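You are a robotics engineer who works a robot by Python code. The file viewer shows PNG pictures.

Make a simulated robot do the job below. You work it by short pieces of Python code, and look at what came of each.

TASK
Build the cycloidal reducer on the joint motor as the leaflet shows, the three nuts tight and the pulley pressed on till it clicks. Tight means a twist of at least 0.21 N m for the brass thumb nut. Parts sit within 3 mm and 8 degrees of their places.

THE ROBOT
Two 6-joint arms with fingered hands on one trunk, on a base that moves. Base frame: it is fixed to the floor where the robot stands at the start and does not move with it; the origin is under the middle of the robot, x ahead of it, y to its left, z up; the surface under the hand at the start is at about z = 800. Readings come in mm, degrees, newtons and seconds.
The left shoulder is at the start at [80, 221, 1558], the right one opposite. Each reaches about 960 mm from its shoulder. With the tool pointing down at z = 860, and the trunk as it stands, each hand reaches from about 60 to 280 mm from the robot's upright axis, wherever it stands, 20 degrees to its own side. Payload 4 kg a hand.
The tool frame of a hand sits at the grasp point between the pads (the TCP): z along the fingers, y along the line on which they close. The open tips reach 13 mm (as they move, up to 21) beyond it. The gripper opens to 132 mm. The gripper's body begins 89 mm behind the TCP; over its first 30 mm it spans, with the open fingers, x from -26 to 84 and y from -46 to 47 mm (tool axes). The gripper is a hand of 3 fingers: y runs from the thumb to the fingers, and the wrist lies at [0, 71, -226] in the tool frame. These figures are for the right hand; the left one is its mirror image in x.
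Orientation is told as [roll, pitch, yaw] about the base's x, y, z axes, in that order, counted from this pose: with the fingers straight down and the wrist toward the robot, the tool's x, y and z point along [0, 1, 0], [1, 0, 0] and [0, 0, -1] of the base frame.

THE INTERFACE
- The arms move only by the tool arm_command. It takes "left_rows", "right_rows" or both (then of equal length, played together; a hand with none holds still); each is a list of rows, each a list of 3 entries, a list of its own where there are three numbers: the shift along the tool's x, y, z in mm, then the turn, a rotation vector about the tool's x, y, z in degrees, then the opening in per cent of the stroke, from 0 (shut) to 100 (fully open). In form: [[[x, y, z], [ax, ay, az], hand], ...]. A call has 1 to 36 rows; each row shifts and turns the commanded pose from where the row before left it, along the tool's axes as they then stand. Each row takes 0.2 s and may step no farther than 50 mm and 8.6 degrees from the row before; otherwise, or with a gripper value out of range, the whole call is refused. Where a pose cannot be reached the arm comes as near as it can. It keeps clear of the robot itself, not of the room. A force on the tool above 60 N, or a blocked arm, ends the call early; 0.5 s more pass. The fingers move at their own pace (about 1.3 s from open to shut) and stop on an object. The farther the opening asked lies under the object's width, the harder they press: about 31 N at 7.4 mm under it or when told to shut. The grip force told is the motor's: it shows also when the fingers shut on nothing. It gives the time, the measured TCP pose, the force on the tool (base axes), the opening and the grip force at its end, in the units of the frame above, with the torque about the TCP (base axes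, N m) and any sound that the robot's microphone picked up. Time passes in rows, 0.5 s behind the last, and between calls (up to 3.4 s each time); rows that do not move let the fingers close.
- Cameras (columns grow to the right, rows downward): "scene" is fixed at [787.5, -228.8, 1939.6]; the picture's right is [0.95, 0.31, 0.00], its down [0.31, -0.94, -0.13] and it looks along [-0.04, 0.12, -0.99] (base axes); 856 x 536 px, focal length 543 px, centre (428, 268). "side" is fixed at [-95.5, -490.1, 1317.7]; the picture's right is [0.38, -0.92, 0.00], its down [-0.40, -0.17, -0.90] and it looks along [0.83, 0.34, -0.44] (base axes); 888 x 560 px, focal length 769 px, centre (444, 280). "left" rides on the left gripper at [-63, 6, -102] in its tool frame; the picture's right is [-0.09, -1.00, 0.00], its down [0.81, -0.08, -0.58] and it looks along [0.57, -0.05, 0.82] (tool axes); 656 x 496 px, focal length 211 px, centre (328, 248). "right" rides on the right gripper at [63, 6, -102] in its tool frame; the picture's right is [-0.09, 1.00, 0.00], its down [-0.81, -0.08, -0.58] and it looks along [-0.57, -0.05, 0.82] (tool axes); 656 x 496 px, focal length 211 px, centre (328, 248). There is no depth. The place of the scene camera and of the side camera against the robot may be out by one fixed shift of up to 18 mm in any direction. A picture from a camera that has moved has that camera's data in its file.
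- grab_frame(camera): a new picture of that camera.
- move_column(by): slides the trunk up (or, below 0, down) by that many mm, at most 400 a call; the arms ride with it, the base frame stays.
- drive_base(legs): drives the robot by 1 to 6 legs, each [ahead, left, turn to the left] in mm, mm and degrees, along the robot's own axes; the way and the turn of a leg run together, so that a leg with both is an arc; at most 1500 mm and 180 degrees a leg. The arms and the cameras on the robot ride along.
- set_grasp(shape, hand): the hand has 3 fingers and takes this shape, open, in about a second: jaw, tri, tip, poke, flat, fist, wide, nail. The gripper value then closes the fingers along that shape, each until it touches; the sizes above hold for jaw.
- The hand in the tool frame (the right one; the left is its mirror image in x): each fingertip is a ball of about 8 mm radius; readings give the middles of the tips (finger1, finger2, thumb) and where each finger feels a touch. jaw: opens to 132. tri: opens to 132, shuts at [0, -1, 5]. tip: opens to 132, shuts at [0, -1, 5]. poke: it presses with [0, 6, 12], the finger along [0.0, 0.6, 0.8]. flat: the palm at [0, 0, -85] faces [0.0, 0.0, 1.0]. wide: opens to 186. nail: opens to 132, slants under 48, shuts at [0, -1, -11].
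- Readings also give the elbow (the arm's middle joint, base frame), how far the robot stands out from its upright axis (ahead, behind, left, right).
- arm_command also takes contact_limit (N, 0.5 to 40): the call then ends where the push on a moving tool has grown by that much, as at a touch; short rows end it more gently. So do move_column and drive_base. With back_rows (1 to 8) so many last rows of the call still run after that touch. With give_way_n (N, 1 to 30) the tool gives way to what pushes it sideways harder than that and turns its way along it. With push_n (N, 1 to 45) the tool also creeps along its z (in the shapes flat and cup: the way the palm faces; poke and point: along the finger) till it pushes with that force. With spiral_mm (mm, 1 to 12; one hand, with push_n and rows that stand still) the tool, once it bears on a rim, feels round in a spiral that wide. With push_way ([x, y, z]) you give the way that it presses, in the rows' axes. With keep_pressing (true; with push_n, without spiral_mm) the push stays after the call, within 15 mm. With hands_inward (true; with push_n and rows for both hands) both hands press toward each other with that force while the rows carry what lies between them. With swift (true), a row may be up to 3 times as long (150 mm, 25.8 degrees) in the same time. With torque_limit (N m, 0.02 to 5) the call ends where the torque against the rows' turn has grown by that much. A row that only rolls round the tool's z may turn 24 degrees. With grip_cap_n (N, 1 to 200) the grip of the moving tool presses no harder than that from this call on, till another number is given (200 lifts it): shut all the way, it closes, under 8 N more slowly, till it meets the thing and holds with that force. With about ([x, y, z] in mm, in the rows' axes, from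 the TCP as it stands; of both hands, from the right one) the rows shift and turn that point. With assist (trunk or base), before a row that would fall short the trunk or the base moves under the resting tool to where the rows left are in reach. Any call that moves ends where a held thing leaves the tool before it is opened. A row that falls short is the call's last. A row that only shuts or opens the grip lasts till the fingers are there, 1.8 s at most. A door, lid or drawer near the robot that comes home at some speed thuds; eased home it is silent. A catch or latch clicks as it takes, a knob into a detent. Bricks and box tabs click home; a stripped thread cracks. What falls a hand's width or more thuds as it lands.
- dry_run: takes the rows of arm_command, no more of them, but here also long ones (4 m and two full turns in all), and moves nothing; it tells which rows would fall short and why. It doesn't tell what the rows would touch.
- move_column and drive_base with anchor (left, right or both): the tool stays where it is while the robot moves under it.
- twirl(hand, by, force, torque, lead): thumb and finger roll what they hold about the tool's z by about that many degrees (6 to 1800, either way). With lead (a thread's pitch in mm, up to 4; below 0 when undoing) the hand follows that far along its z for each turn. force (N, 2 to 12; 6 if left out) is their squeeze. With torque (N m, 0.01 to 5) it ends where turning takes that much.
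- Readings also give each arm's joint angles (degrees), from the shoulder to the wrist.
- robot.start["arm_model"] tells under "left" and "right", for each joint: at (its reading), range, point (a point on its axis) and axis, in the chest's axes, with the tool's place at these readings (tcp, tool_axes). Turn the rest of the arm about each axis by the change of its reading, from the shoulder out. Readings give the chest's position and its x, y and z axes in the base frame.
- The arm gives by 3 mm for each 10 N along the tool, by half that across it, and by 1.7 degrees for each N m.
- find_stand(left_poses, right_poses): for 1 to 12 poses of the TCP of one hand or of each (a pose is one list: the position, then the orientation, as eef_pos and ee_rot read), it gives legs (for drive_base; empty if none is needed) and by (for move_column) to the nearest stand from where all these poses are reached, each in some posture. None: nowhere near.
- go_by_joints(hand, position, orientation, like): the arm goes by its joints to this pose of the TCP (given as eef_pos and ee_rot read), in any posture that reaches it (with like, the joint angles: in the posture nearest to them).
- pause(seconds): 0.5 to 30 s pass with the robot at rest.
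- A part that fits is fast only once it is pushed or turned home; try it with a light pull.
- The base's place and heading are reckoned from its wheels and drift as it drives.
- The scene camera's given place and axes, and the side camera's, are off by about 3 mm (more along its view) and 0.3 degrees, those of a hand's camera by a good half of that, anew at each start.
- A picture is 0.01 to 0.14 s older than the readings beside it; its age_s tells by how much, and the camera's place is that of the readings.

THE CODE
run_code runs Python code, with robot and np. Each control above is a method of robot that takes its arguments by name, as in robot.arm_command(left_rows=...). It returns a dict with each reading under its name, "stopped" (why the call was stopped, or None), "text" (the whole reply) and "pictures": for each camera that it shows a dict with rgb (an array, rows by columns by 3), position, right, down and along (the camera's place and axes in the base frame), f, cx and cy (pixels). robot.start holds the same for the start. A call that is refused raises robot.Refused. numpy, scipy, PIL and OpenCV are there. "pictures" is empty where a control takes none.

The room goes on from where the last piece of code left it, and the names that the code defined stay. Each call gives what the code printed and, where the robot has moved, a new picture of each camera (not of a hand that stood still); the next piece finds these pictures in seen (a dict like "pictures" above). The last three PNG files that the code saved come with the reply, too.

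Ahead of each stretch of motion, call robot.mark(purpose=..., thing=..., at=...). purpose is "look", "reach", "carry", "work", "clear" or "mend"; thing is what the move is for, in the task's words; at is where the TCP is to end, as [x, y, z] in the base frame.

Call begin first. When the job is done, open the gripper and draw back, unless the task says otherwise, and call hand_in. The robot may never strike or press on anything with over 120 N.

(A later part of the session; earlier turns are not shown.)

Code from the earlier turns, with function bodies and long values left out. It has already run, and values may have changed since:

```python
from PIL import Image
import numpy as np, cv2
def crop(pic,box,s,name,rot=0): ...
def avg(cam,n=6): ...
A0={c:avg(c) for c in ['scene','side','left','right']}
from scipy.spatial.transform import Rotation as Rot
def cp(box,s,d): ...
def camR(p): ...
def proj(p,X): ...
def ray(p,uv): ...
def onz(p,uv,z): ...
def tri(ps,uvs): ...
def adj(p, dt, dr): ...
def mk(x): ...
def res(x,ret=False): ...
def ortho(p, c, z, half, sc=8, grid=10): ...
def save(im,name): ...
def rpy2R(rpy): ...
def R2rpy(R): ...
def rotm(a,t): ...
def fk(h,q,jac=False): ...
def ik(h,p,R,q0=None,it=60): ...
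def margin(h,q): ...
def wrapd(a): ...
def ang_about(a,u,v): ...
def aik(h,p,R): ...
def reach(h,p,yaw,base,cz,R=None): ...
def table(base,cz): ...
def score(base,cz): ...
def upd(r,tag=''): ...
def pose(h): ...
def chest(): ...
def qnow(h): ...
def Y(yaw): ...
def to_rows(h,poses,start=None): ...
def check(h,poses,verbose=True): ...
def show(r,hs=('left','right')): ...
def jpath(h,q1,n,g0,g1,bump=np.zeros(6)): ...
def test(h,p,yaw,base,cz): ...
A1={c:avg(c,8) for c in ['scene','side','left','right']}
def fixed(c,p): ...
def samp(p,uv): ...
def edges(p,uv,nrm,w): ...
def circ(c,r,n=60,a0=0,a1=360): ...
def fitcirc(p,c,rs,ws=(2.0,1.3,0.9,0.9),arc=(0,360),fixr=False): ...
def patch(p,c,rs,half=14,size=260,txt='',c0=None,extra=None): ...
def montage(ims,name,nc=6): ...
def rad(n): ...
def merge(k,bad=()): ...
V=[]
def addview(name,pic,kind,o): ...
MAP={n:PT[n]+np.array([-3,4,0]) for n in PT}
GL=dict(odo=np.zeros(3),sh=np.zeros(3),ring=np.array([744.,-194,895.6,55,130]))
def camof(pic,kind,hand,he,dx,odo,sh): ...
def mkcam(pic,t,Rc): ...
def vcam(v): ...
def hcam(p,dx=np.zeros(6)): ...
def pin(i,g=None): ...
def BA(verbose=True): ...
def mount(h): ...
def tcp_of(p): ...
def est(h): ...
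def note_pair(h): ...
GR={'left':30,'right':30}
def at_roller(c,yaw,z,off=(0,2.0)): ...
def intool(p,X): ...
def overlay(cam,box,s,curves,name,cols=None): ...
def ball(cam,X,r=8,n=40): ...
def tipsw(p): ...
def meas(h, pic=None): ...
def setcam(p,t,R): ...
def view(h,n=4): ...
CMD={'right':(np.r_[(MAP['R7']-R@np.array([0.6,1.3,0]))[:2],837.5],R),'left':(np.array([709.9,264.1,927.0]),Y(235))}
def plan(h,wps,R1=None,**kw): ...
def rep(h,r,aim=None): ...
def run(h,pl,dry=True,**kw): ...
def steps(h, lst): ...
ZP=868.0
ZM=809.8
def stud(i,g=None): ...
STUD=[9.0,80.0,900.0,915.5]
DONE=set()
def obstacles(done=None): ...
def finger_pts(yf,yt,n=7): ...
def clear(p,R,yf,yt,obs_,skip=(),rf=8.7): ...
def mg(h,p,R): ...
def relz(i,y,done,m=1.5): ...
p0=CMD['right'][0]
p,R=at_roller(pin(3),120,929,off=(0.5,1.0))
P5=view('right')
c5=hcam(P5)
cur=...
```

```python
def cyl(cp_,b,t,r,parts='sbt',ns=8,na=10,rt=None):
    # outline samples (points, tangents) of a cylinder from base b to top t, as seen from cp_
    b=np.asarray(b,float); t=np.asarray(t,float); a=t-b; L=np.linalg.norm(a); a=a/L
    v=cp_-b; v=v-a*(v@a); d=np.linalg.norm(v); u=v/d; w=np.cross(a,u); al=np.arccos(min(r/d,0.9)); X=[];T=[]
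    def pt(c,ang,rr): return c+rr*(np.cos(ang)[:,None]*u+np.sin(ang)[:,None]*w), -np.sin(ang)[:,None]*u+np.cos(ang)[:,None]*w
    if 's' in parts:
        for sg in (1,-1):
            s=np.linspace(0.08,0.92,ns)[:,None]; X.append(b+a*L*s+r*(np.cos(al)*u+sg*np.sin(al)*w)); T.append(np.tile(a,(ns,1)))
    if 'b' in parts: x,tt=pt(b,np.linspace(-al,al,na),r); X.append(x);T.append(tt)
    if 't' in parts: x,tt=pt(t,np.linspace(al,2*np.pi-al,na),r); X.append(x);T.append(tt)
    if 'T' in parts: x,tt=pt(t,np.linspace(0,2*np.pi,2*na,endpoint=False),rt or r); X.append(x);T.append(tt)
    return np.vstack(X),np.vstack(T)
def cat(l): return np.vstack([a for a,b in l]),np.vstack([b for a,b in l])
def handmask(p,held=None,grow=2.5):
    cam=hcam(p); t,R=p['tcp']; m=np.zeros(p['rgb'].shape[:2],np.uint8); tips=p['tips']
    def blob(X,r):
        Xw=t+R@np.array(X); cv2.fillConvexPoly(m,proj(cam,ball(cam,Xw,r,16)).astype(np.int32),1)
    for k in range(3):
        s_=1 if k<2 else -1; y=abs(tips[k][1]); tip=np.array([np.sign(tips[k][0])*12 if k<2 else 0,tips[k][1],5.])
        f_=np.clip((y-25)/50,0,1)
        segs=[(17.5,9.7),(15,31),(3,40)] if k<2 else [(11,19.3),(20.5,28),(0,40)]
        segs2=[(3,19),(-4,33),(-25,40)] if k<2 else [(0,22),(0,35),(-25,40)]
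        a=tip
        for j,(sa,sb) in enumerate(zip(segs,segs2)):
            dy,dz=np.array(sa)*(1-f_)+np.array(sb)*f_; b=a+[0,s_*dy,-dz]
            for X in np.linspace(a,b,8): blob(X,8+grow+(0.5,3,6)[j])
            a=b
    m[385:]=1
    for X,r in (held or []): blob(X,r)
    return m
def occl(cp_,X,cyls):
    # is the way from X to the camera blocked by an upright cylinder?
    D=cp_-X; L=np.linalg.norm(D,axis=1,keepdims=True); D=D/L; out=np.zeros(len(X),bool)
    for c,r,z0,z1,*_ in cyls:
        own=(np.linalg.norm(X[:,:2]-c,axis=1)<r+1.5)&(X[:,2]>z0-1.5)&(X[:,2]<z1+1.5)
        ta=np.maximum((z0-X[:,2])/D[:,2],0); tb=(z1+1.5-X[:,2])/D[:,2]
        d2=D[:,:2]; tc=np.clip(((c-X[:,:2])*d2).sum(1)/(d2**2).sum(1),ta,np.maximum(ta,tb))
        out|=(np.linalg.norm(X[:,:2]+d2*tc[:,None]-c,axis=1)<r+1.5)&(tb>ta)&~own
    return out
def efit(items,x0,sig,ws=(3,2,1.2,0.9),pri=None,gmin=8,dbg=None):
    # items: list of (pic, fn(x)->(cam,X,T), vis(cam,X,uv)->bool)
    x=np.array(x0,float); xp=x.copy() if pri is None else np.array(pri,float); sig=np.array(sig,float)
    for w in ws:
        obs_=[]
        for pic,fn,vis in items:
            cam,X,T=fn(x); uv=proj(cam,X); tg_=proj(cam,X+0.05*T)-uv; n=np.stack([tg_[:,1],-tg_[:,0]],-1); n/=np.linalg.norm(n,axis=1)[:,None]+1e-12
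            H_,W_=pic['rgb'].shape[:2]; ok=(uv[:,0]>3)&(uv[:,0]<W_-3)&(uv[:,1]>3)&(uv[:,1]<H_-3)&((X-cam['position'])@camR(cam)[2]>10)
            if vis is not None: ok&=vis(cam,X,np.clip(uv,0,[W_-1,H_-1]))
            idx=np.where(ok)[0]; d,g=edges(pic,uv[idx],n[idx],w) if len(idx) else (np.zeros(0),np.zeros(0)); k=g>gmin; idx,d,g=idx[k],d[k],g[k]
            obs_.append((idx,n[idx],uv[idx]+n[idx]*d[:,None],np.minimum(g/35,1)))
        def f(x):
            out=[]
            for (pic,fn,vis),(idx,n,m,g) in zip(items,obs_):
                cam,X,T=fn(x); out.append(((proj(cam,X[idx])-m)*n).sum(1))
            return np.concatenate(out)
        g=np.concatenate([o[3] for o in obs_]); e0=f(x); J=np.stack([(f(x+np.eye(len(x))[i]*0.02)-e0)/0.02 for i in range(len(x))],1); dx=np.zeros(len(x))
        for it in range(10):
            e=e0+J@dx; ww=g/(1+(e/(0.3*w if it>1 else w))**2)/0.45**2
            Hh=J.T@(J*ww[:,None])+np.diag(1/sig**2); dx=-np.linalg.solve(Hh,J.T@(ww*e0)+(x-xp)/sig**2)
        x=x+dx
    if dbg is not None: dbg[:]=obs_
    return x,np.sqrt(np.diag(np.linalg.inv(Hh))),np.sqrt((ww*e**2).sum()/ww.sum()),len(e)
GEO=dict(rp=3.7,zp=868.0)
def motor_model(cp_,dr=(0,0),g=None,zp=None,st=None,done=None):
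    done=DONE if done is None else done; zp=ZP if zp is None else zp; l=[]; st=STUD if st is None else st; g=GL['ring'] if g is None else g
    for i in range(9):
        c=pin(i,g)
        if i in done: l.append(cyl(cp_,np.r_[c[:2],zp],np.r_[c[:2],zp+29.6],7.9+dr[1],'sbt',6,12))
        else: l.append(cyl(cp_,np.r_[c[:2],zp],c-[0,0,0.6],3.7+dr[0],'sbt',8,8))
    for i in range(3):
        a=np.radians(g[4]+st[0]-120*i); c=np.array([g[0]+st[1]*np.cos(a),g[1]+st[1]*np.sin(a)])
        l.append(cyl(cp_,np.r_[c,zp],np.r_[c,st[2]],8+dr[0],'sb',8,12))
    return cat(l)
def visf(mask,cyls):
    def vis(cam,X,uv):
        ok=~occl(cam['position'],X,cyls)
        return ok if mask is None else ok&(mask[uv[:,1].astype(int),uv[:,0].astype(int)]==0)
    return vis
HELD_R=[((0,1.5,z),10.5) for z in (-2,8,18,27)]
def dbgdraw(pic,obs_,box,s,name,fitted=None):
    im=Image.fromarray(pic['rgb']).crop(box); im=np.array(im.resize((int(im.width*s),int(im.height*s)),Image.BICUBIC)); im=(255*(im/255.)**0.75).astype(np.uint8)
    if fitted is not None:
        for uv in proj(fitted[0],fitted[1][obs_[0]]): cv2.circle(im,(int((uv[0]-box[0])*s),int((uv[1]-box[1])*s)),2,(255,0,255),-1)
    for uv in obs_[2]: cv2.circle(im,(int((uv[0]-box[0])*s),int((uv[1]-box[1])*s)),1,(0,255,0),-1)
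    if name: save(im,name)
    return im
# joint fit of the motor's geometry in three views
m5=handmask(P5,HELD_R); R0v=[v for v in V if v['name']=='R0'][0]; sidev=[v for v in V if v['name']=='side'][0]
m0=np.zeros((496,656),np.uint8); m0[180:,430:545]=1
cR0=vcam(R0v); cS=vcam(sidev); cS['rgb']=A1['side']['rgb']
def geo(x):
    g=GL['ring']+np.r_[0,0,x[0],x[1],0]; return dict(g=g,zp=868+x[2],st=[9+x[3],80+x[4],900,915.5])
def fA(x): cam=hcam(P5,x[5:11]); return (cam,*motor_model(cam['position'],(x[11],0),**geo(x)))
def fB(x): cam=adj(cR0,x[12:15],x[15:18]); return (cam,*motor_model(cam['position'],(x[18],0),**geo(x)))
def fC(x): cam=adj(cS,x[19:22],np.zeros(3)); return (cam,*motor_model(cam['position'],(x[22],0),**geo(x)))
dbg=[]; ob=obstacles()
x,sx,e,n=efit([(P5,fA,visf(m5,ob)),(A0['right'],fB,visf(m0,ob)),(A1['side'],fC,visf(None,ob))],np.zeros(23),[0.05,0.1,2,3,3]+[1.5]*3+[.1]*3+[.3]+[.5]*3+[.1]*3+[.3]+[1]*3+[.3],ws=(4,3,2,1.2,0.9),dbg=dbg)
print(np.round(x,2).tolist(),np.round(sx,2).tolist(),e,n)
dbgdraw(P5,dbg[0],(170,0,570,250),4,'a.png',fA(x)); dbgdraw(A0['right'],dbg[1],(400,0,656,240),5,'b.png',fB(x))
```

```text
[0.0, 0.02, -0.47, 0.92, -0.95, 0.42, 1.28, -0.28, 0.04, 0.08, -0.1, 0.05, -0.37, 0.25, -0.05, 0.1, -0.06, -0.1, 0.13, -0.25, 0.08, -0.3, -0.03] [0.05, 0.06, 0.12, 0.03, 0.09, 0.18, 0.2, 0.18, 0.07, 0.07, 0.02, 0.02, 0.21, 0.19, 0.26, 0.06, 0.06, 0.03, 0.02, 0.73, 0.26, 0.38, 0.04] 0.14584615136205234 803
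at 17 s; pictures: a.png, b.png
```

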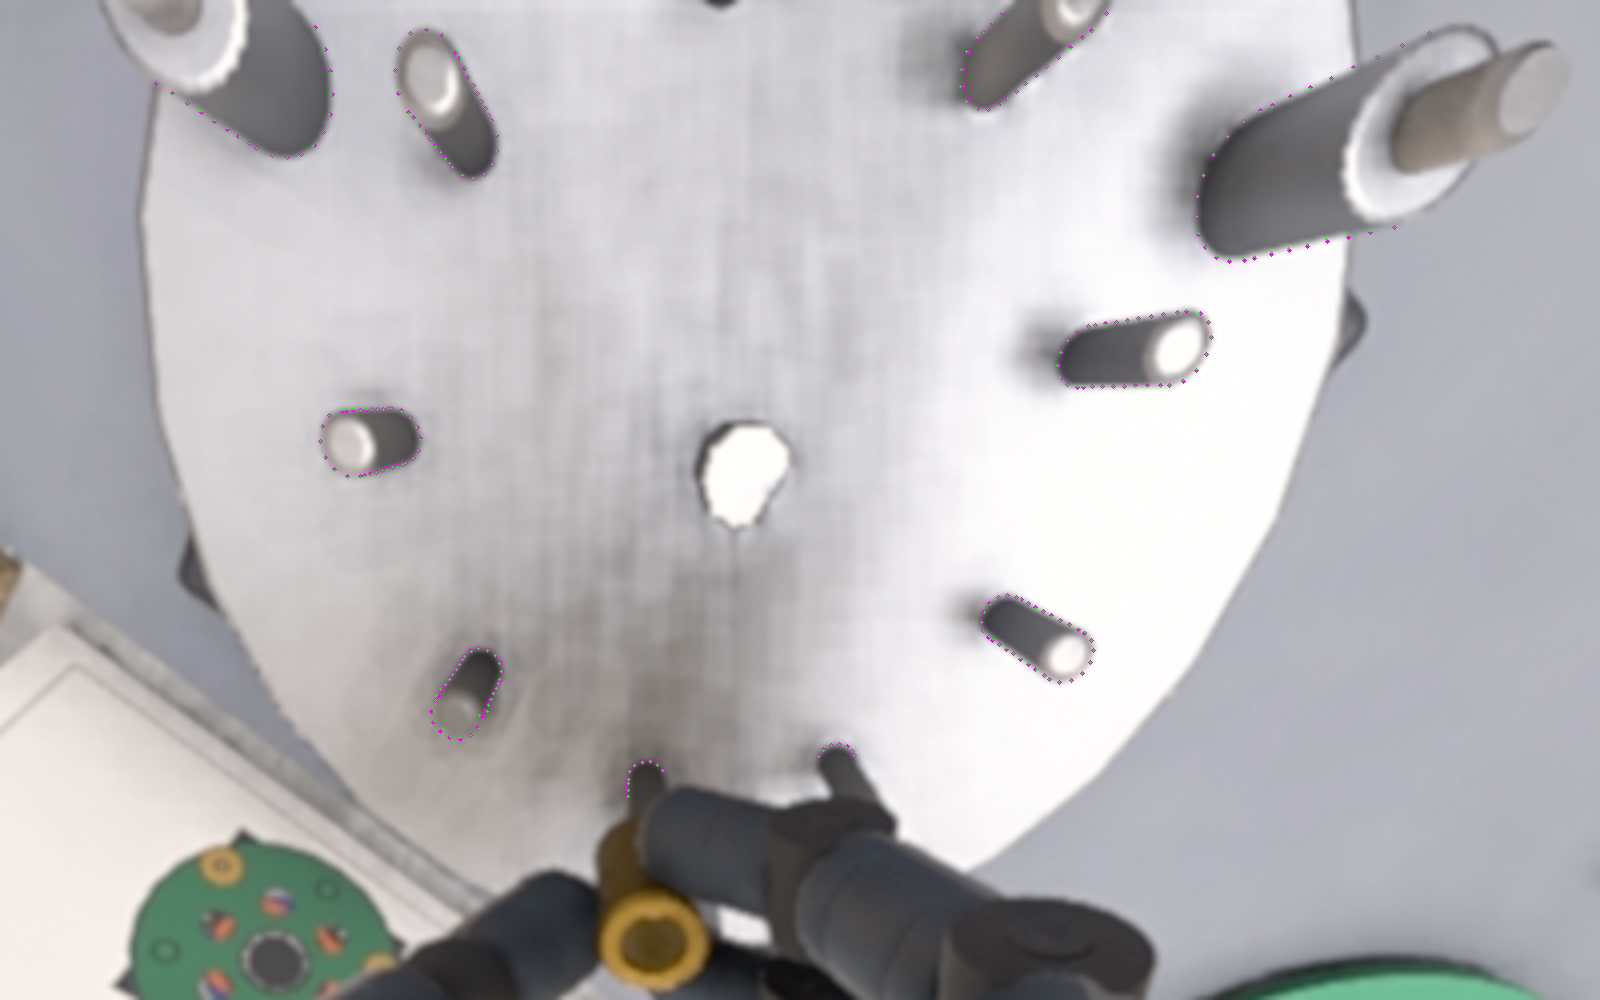

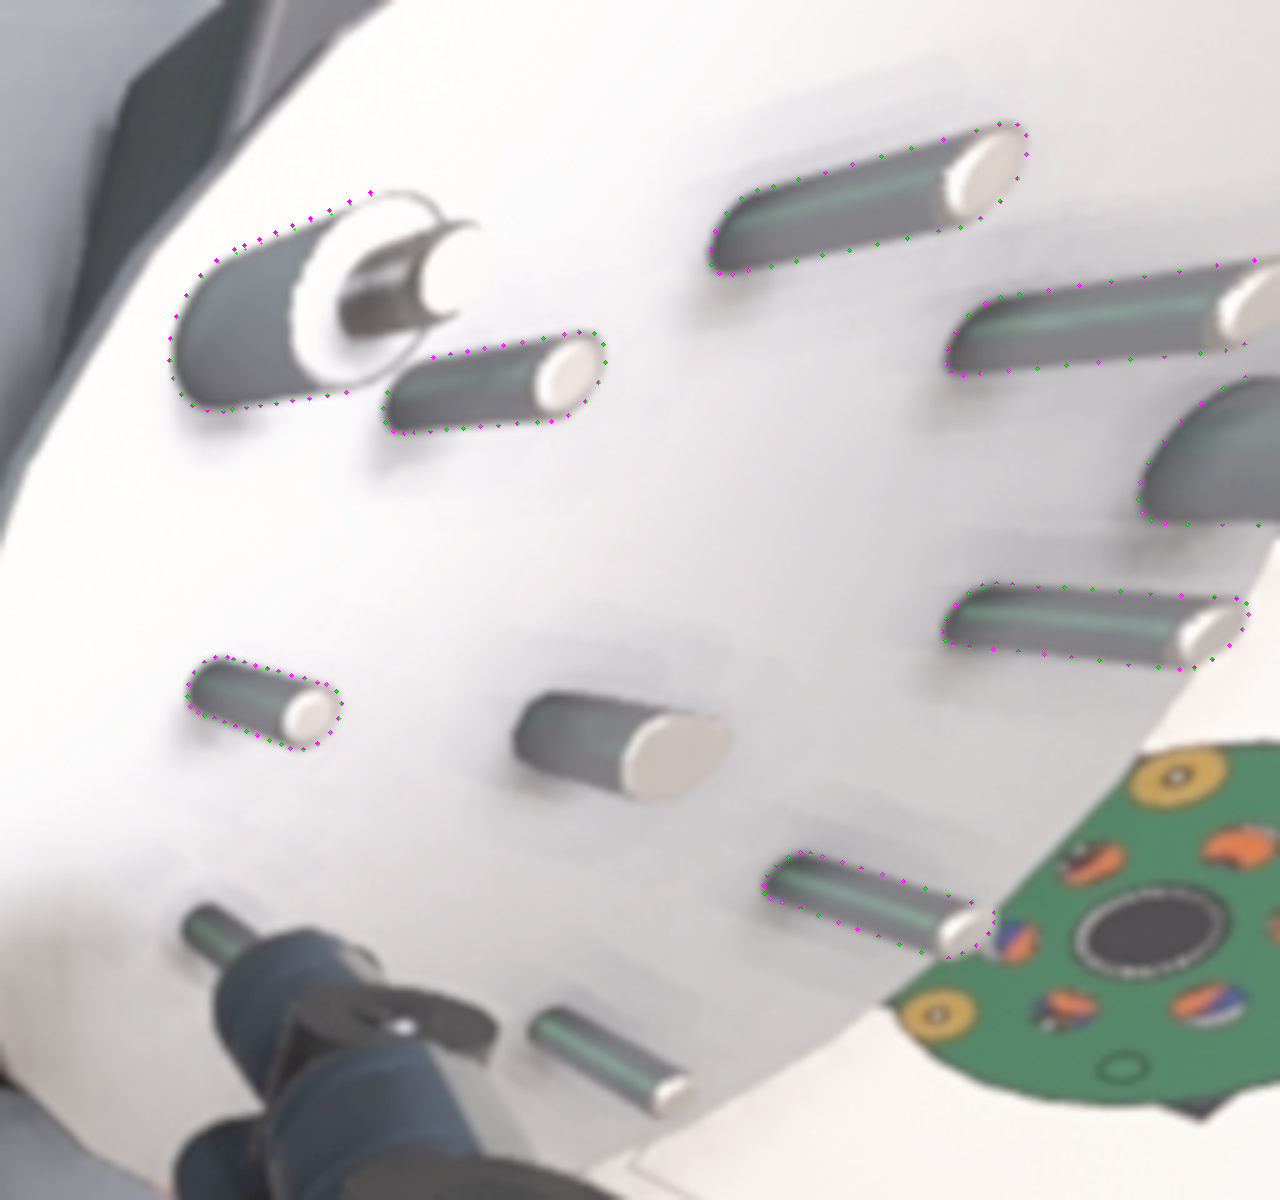

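```python
ZP=867.6; STUD[:2]=[10.0,79.0]; GL['ring'][3]=55.0
cS=adj(cS,x[19:22],np.zeros(3))
def resect(P,held=HELD_R,name=None,extra=None,obs_=None,model=None,mask=None):
    m=handmask(P,held) if mask is None else mask; model=model or motor_model
    def f(x): cam=hcam(P,x[:6]); return (cam,*model(cam['position'],(x[6],x[7])))
    dbg=[]; x,sx,e,n=efit([(P,f,visf(m,obstacles() if obs_ is None else obs_))],np.zeros(8),[1.2]*3+[.1]*3+[.2,.2],ws=(4,3,2,1.2,0.9),dbg=dbg)
    cam=hcam(P,x[:6]); t,R=P['tcp']; c0=hcam(P); dR=camR(cam).T@camR(c0)
    t1=cam['position']+dR@(t-c0['position']); R1=dR@R
    cam['tcp']=(t1,R1); cam['dx']=x[:6]
    print('resect',np.round(x,2).tolist(),'sd',np.round(sx[:3],2).tolist(),'rms %.2f n %d'%(e,n),'tcp',np.round(t1,2).tolist(),'rpy',np.round(R2rpy(R1),2).tolist(),'tcp-cmd',np.round(t1-P['cmd'][0],2).tolist())
    if name: dbgdraw(P,dbg[0],(100,0,556,300),3.4,name,f(x))
    return cam
def held_roller(cam,ztop=-2.3,name=None,side=None):
    t,R=cam['tcp']; m=handmask(PICOF[0],None,0.6)
    def ends(x): top=np.array([x[0],x[1],x[2]]); ax=np.array([x[3],x[4],30.]); return top,top+ax/np.linalg.norm(ax)*30
    def f(x):
        a,b=ends(x); a=t+R@a; b=t+R@b; u=(a-b)/30; cp_=cam['position']
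        return (cam,*cat([cyl(cp_,b,a,7.9,'T',na=14,rt=4.65+x[5]),cyl(cp_,b,a-0.5*u,7.85+x[6],'t',na=16),cyl(cp_,b+0.5*u,a-u*8,7.85+x[6],'sb',10,20)]))
    def vis(c,X,uv):
        ok=m[uv[:,1].astype(int),uv[:,0].astype(int)]==0; ok[:44]=True; return ok
    items=[(cam,f,vis)]
    if side is not None:
        def g(x):
            a,b=ends(x); a=t+R@a; b=t+R@b; u=(a-b)/30
            return (side,*cyl(side['position'],b+0.5*u,b+u*13,7.85+x[7],'sb',8,8))
        items.append((side,g,None))
    dbg=[]; x,sx,e,n=efit(items,[0.8,2,ztop,0,-1,0,0,0],[2,2,0.35,2,2,.3,.12,.2],ws=(2.5,1.8,1.2,0.9),dbg=dbg,gmin=5)
    a,b=ends(x); print('roller top',np.round(a,2).tolist(),'bottom',np.round(b,2).tolist(),'sd',np.round(sx[:5],2).tolist(),'rms %.2f n %d'%(e,n),np.round(x[5:],2).tolist())
    if name:
        ims=[dbgdraw(cam,dbg[0],(295,185,365,260),10,None,f(x))]
        if side is not None:
            u,v=proj(side,t+R@b).astype(int); ims.append(dbgdraw(side,dbg[1],(u-20,v-30,u+20,v+20),15,None,g(x)))
        save(np.hstack(ims),name)
    return a,b
def sidecam(n=4): q=dict(cS); q['rgb']=avg('side',n)['rgb']; return q
PICOF=[P5]
c5=resect(P5); S5=sidecam()
a,b=held_roller(c5,name='a.png'); a,b=held_roller(c5,name='b.png',side=S5)
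t,R=c5['tcp']; print('bottom - pin',t+R@b-pin(3))
save(ortho(c5,GL['ring'][:2],890,14,30,5),'c.png')
```

```text
resect [0.39, 1.2, -0.2, 0.06, 0.06, -0.08, 0.04, 0.0] sd [0.18, 0.2, 0.1] rms 0.14 n 244 tcp [800.37, -185.14, 927.89] rpy [0.02, 0.14, 119.65] tcp-cmd [0.92, -0.94, -1.11]
roller top [0.78, 2.58, -2.24] bottom [-0.36, 0.98, 27.69] sd [0.23, 0.06, 0.34, 0.24, 0.18] rms 0.12 n 61 [0.13, -0.08, 0.0]
roller top [0.8, 2.58, -2.29] bottom [-0.35, 1.01, 27.65] sd [0.2, 0.06, 0.28, 0.23, 0.17] rms 0.12 n 81 [0.14, -0.07, 0.0]
bottom - pin [ 1.6 -0.6  4.2]
at 17 s; pictures: a.png, b.png, c.png
```

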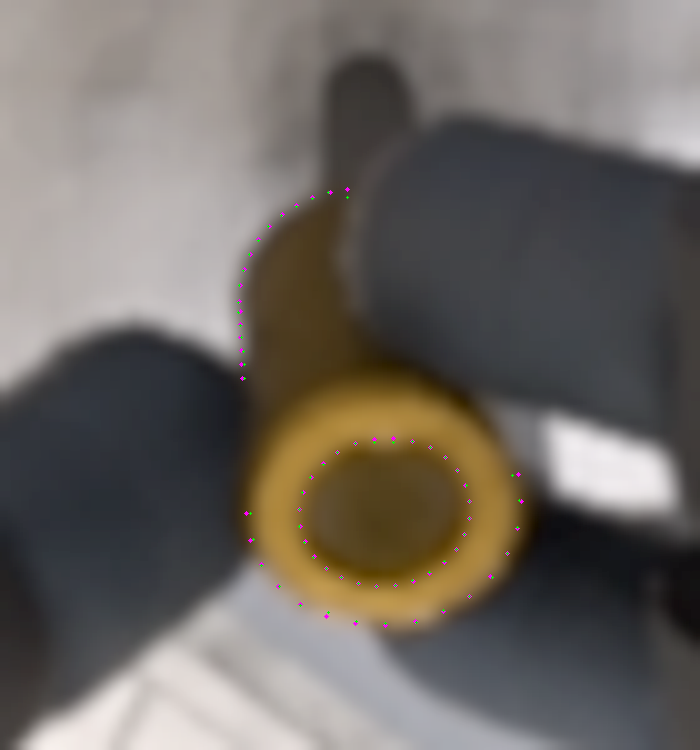

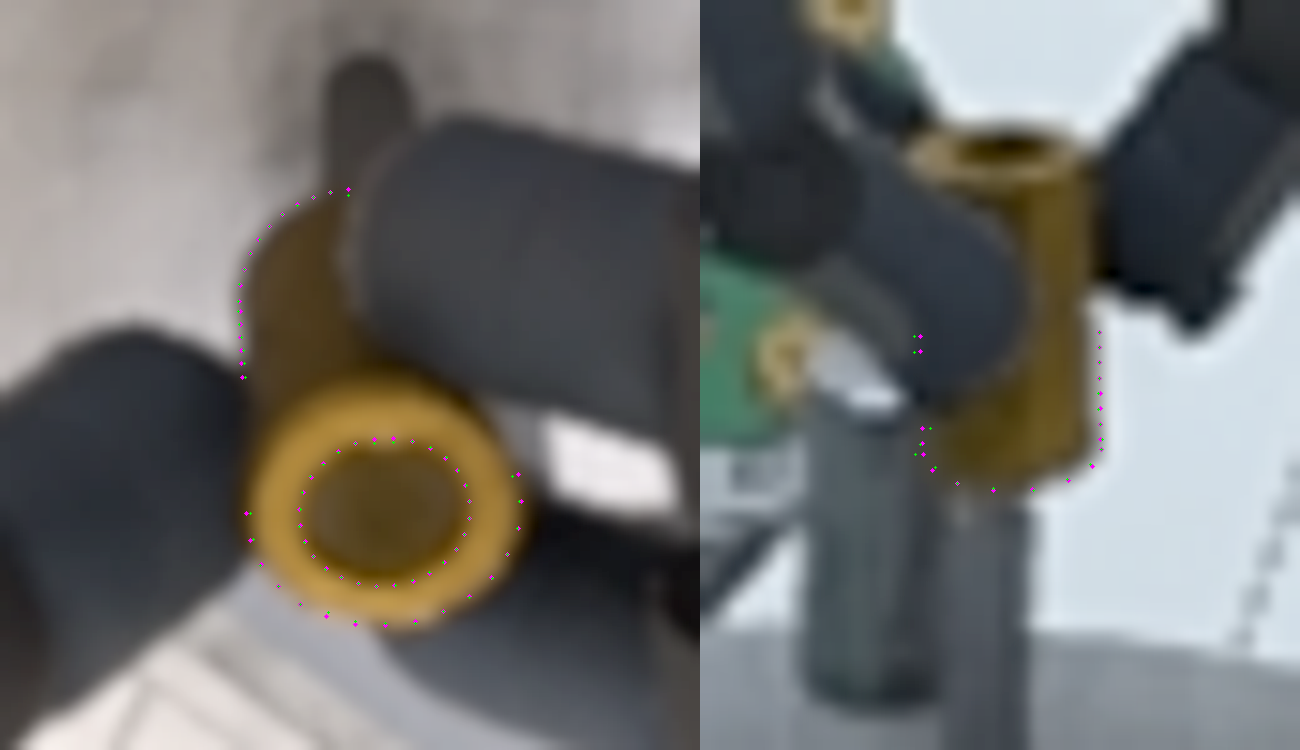

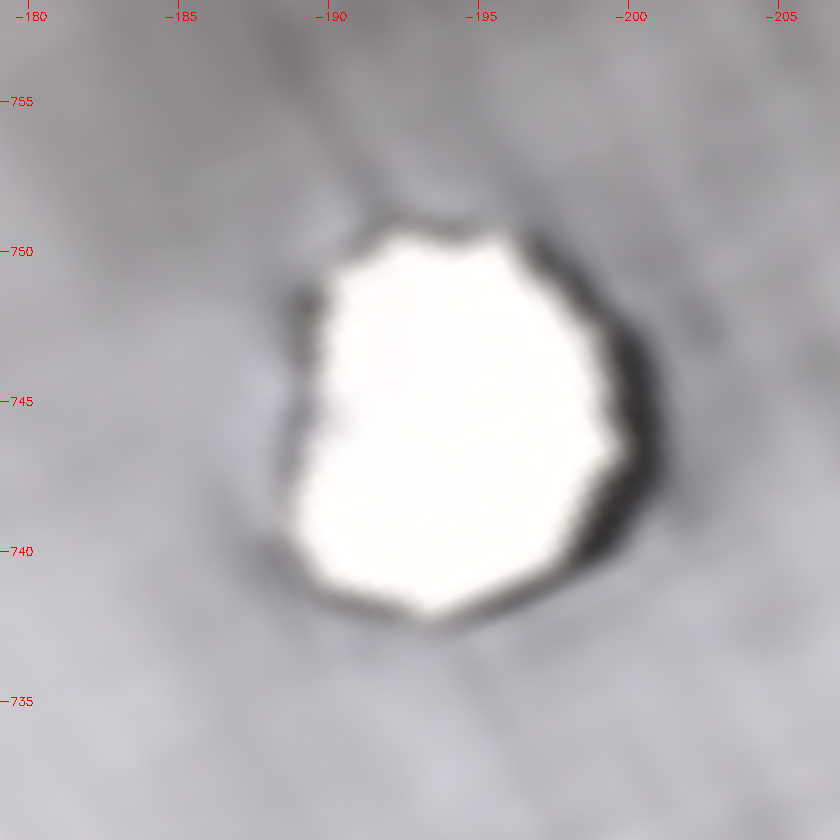

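```python
def square(R,axis_tool):
    a=R@axis_tool; a/=np.linalg.norm(a); d=np.array([0,0,-1.]); v=np.cross(a,d); s=np.linalg.norm(v)
    return Rot.from_rotvec(v/s*np.arcsin(s)).as_matrix()@R if s>1e-9 else R
def insert_roller(h,cam,a,b,i,lift,frac=1.0,**kw):
    CMD[h]=cam['tcp']; t,R=cam['tcp']; R1=square(R,b-a)
    rv=Rot.from_matrix(R.T@R1).as_rotvec()*frac; R1=R@Rot.from_rotvec(rv).as_matrix(); Rh=R@Rot.from_rotvec(rv*0.6).as_matrix()
    b0=t+R@b; q=pin(i); lst=[]
    z1=max(b0[2]-1.0,898.5)
    lst.append((np.r_[b0[:2]*0.4+q[:2]*0.6,(b0[2]+z1)/2]-Rh@b,Rh,0)); lst.append((np.r_[q[:2],z1]-R1@b,R1,0))
    zs=[897.5,895,892]+list(np.linspace(892,ZP+lift,int(np.ceil((892-ZP-lift)/4.8))+1)[1:])
    for z in zs: lst.append((np.r_[q[:2],z]-R1@b,R1,0))
    print('end clearance',clear(lst[-1][0],R1,16,-18,obstacles(),['q%d'%i]))
    return run(h,steps(h,lst),contact_limit=kw.pop('contact_limit',3),**kw)
r=insert_roller('right',c5,a,b,3,8.0)
P6=view('right'); PICOF[0]=P6; c6=resect(P6); S6=sidecam(); a,b=held_roller(c6,name='a.png',side=S6); t,R=c6['tcp']; print('bottom - pin',t+R@b-pin(3),'top',t+R@a-pin(3))
```

```text
end clearance (np.float64(-0.6204941286996437), 's1')
t 19.2 right meas [798.5, -185.8, 905.8] rpy [2.1, -2.9, 119.8] meas-aim [-1.9, -0.4, 2.6] F [1.5, -1.2, -1.0] T [0.02, -0.01, 0.03] gap 6.0 grip 10.0 tips [[12.1, 9.9, 5.4], [-11.4, 8.8, 5.0], [0.4, -12.4, 3.4]] STOP stopped in row 9 (right hand): the force on the tool changed by as much as was asked; the commanded pose now lies on the row's line, as far along as the tool got {'right_touch': [[7.2, 5.9, 5.0], [-8.0, 6.6, 5.1], [0.3, -5.1, 4.4]], 'stopped in row 9 (right hand)': "the force on the tool changed by as much as was asked; the commanded pose now lies on the row's line, as far along as the tool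 got"}
resect [0.66, 0.82, 0.5, 0.08, 0.04, -0.19, 0.07, 0.0] sd [0.16, 0.17, 0.1] rms 0.15 n 214 tcp [799.15, -184.99, 906.27] rpy [2.15, -2.95, 119.64] tcp-cmd [0.68, 0.8, 0.5]
roller top [0.44, 2.41, -2.11] bottom [-0.59, 0.54, 27.82] sd [0.2, 0.06, 0.29, 0.21, 0.17] rms 0.14 n 80 [0.1, -0.03, -0.07]
bottom - pin [ -0.8   0.1 -17.5] top [-0.9  0.4 12.5]
at 19 s; pictures: scene, right, side, a.png
```

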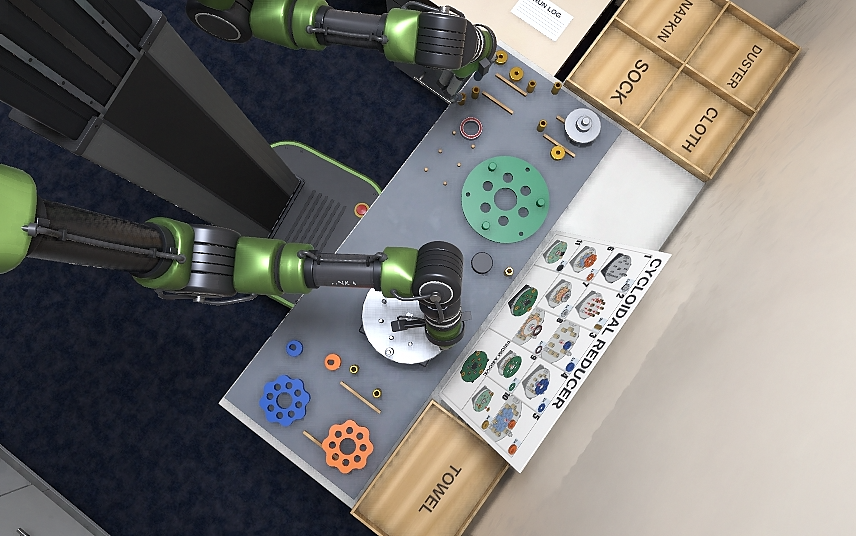

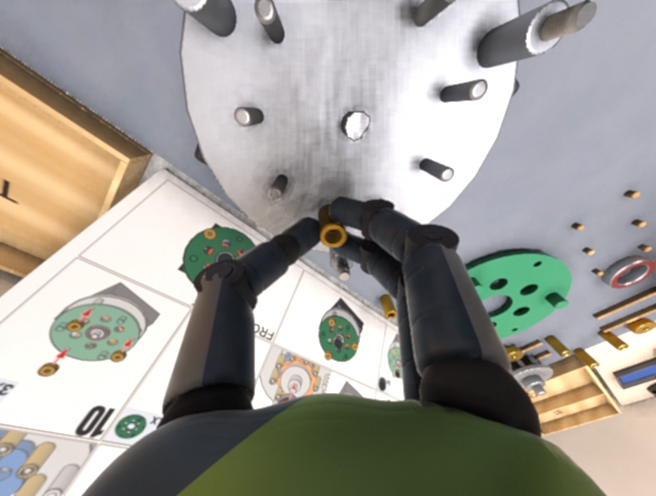

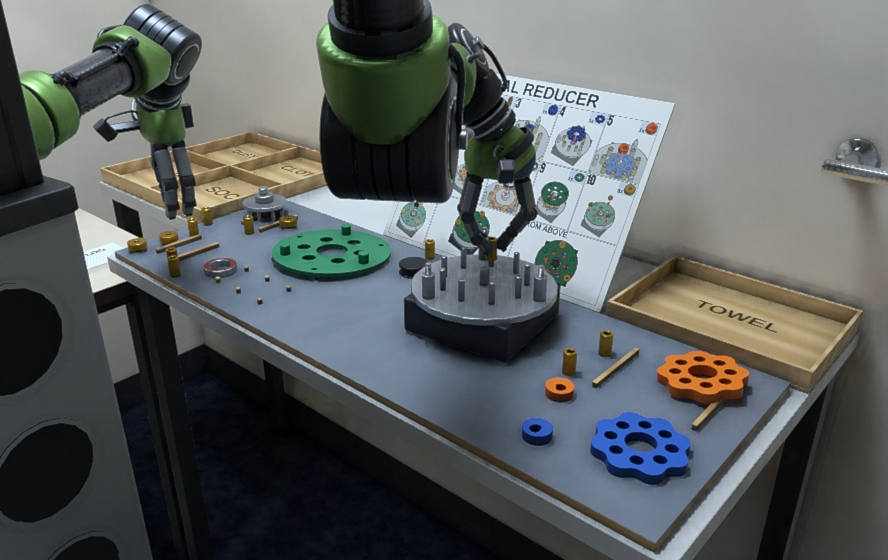

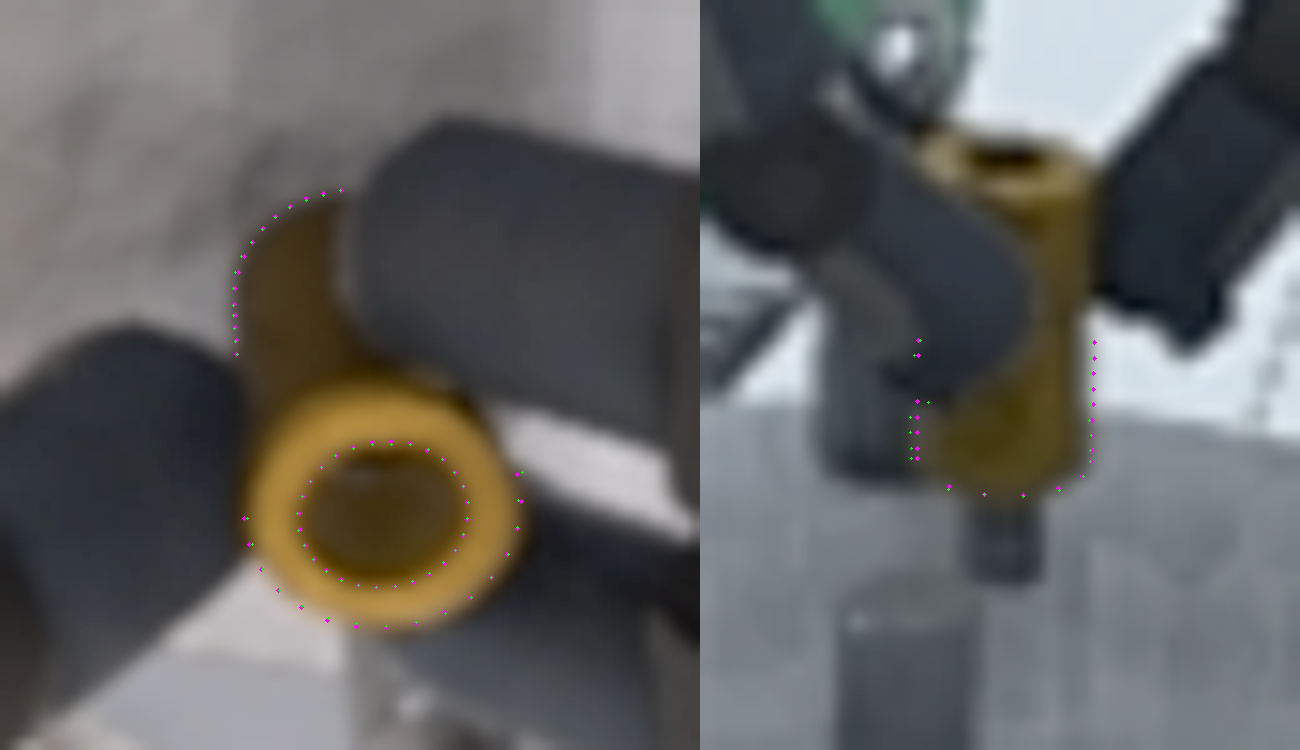

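```python
PARTS={}
for i in range(1,10): PARTS['R%d'%i]=(8,839.8)
PARTS.update(bc=(16,821.7),oc=(16,821.7),bd=(51,821.7),od=(51,833),nA=(15,826.2),nB=(15,826.2),nC=(15,826.2),brg=(24,821.8),pul=(22,826.2),car=(38,862),cov=(90,826),k1=(8,839),k2=(8,834),k3=(8,836))
del PARTS['R7']
def allobs(): return obstacles()+[(GL['ring'][:2],96,ZM,ZP,'motor')]+[(MAP[n][:2],r_,ZM,z,n) for n,(r_,z) in PARTS.items()]+[(np.array(c),4,ZM,z,'tray') for c,z in TRAY]
TRAY=[]
AX={'right':np.array([-0.7,-1.65,30]),'left':np.array([0,-1.0,30])}
TOP={'right':np.array([0.5,2.5,-2.3]),'left':np.array([-0.5,2.4,-2.3])}
def roller_pose(h,top,yaw):
    R=square(Y(yaw),AX[h]); return np.array(top,float)-R@TOP[h],R
for y in range(90,160,10):
    p,R=roller_pose('right',MAP['R8'],y); print(y,clear(p,R,24,-25,allobs(),['R8']),mg('right',p,R))
def prefix(h,lst,wps,R1,**kw):
    ps,st=steps(h,lst); g0=GR[h]; GR[h]=ps[-1][2]
    ps2,_=plan(h,wps,R1,start=ps[-1][:2],**kw); GR[h]=g0
    return ps+ps2,st
CMD['right']=c6['tcp']; DONE.add(3)
p,R=roller_pose('right',MAP['R8'],130); p0=CMD['right'][0]
robot.mark(purpose='clear',thing='brass roller',at=(p0+[0,0,30]).tolist())
r=run('right',steps('right',[(None,None,14),(None,None,14)]))
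robot.mark(purpose='reach',thing='brass roller',at=p.tolist())
r=run('right',plan('right',[np.r_[p0[:2],945],np.r_[p[:2],945],p],R,g=24,g_win=(0.3,0.6),fillet=[16,50]))
P=view('right'); cam=hcam(P); c,rs,e=fitcirc(cam,P['tcp'][0]+P['tcp'][1]@TOP['right'],[4.7,7.3]); print(rs,e,'in tool',intool(P,c),'vs map',c-MAP['R8'])
overlay(cam,(270,180,400,280),8,[ball(cam,X) for X in tipsw(P)]+[circ(c,7.3,40),circ(c-[0,0,30],7.9,40)],'a.png')
```

```text
90 (np.float64(-1.4951874275117554), 'motor') 29.105447295405355
100 (np.float64(2.5151069537991066), 'motor') 35.13727915854814
110 (np.float64(8.391239991151664), 'motor') 41.26249343731682
120 (np.float64(9.43857081713584), 'oc') 47.32080309770875
130 (np.float64(6.945250072043461), 'oc') 43.92849983075308
140 (np.float64(5.3523321512267525), 'oc') 32.23572702305961
150 (np.float64(4.646479679107134), 'oc') 19.006836189181115
t 20.6 right meas [799.2, -184.6, 906.1] rpy [2.1, -2.9, 119.8] meas-aim [0.1, 0.4, -0.2] F [-0.5, 0.1, 0.7] T [0.0, -0.04, 0.03] gap 19.2 grip 0.0 tips [[11.7, 16.2, 4.7], [-11.6, 17.7, 5.8], [0.1, -17.4, 4.2]] {'left_mean force': [-0.02, 0.02, -0.17], 'right_mean force': [0.01, -0.48, 0.04]}
t 23.5 right meas [673.5, -330.9, 836.8] rpy [1.4, -3.4, 130.1] meas-aim [-0.1, -2.6, -0.5] F [0.8, -1.5, -0.4] T [-0.02, -0.01, 0.0] gap 31.7 grip 0.1 tips [[11.9, 24.1, 6.1], [-11.7, 23.5, 5.1], [0.6, -25.0, 3.9]] 
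[np.float64(4.6848925854260886), np.float64(7.284889977036675)] 0.09280677651614318 in tool [ 0.3  3.5 -2.2] vs map [-0.6 -1.8 -0.5]
at 24 s; pictures: scene, right, side, a.png
```

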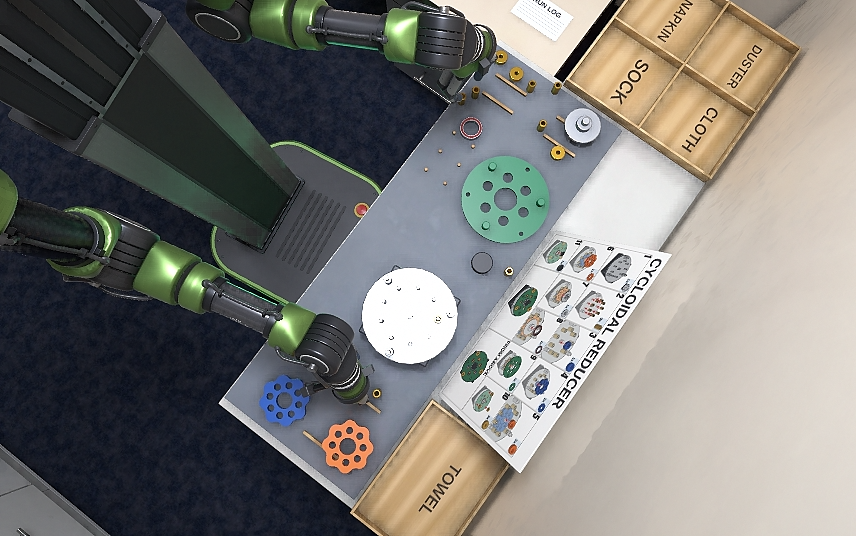

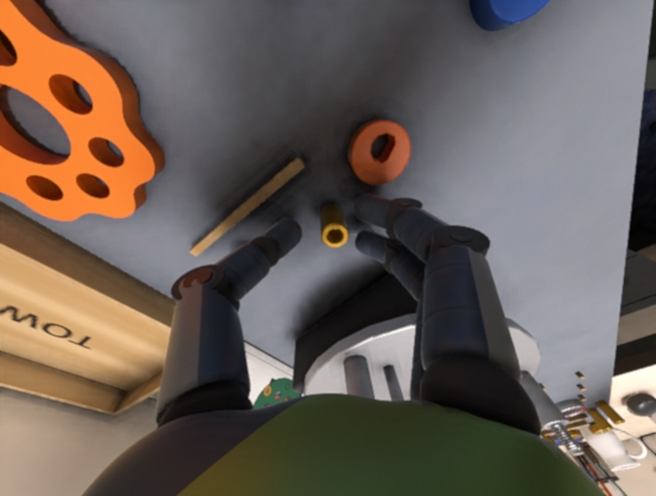

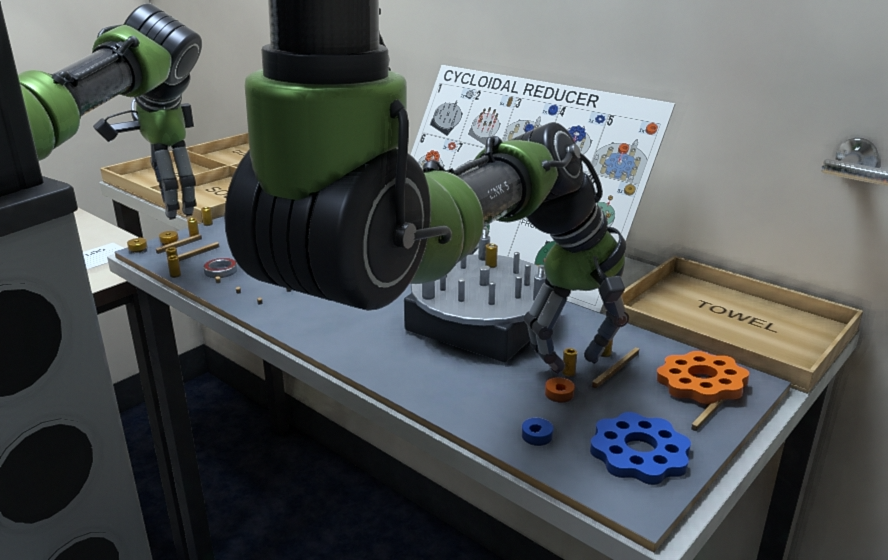

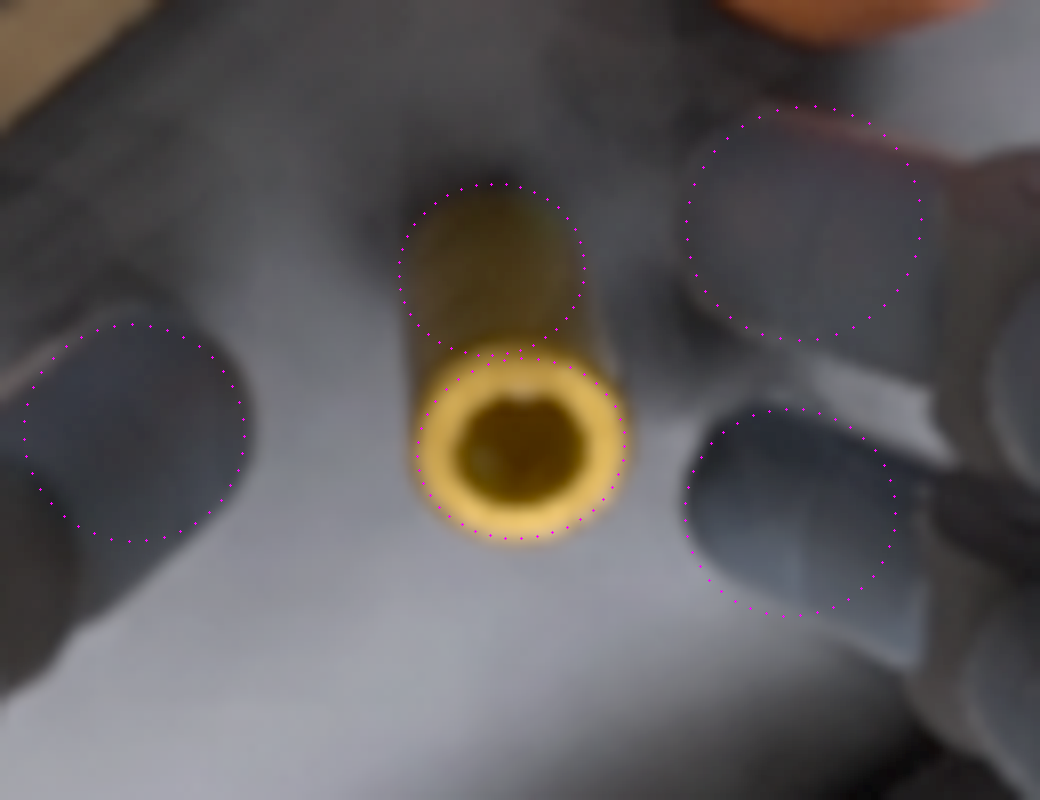

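```python
PO=P
KEEP={}
def grip_roller(h,nm,P=None,ydes=None):
    P=P or view(h); KEEP[nm]=P; cam=hcam(P); c,rs,e=fitcirc(cam,P['tcp'][0]+P['tcp'][1]@TOP[h],[4.7,7.3],ws=(5,3,2,1.3,0.9,0.9)); d=intool(P,c)-TOP[h]
    print(nm,'radii',np.round(rs,2).tolist(),'rms %.2f'%e,'offset',np.round(d,2).tolist(),'vs map',c-MAP[nm])
    assert e<0.2 and np.linalg.norm(d)<4.5 and 4.3<rs[0]<5.1
    p,R=CMD[h]; dw=R@d; dw[2]=0
    r=run(h,steps(h,[(p+dw,None,18),(None,None,0),(None,None,0)]),grip_cap_n=6)
    PARTS.pop(nm,None)
    assert 3<r[h+'_finger_gap']<13 and len(r.get(h+'_touch',[]))>=2, 'grip?'
    return r
def carry_roller(h,i,yaw,via=(),zt=956,**kw):
    p0=CMD[h][0]; p,R=roller_pose(h,pin(i)+[0,0,35.5],yaw)
    robot.mark(purpose='carry',thing='brass roller',at=[float(p[0]),float(p[1]),904.0])
    w=[np.r_[p0[:2],zt]]+list(via)+[np.r_[p[:2],zt],p]
    return run(h,plan(h,w,R,fillet=[50]*(len(w)-2)+[20],**kw),grip_cap_n=10)
def look_roller(h,i,side=True,name='a.png'):
    P=view(h); PICOF[0]=P; cam=resect(P,name='b.png' if h=='left' else None); a,b=held_roller(cam,name=name,side=sidecam() if side else None); t,R=cam['tcp']
    print('bottom - pin',np.round(t+R@b-pin(i),2).tolist(),'top - pin',np.round(t+R@a-pin(i),2).tolist()); return cam,a,b
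grip_roller('right','R8',P)
carry_roller('right',6,140)
cam,a,b=look_roller('right',6,side=False)
```

```text
R8 radii [4.69, 4.69] rms 0.07 offset [-0.23, 0.92, 0.05] vs map [-0.5 -1.8 -0.5]
t 26.0 right meas [672.1, -328.9, 836.3] rpy [1.4, -3.4, 130.1] meas-aim [-1.1, -1.5, -1.0] F [0.0, 0.5, 1.0] T [0.0, -0.01, 0.0] gap 5.4 grip 4.0 tips [[11.2, 11.1, 6.7], [-12.2, 10.0, 4.5], [0.6, -11.7, 3.8]] {'left_mean force': [0.01, -0.07, -0.09], 'right_mean force': [-0.11, -0.09, 0.74], 'right_touch': [[7.8, 7.1, 4.8], [-4.6, 7.9, 4.6], [1.2, -5.2, 5.4]]}
t 28.2 right meas [727.5, -247.0, 928.9] rpy [1.5, -3.4, 140.2] meas-aim [-0.1, -1.1, -0.2] F [0.3, 0.3, -0.9] T [0.02, 0.0, -0.01] gap 5.0 grip 6.7 tips [[11.2, 11.1, 6.7], [-12.2, 10.0, 4.5], [-0.3, -10.7, 4.4]] {'right_touch': [[7.7, 7.7, 4.5], [-5.8, 6.5, 5.0], [1.2, -5.3, 4.4]]}
resect [-0.85, 0.73, -0.3, 0.0, 0.04, -0.12, -0.06, -0.35] sd [0.3, 0.26, 0.35] rms 0.15 n 124 tcp [726.7, -246.32, 928.59] rpy [1.56, -3.38, 140.05] tcp-cmd [-0.89, -0.45, -0.49]
roller top [0.86, 3.6, -2.25] bottom [-1.29, 0.67, 27.53] sd [0.23, 0.06, 0.34, 0.29, 0.22] rms 0.11 n 55 [0.06, -0.06, 0.0]
bottom - pin [-0.2, 0.26, 5.1] top - pin [-1.96, -0.03, 35.05]
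at 28 s; pictures: scene, right, side, a.png
```

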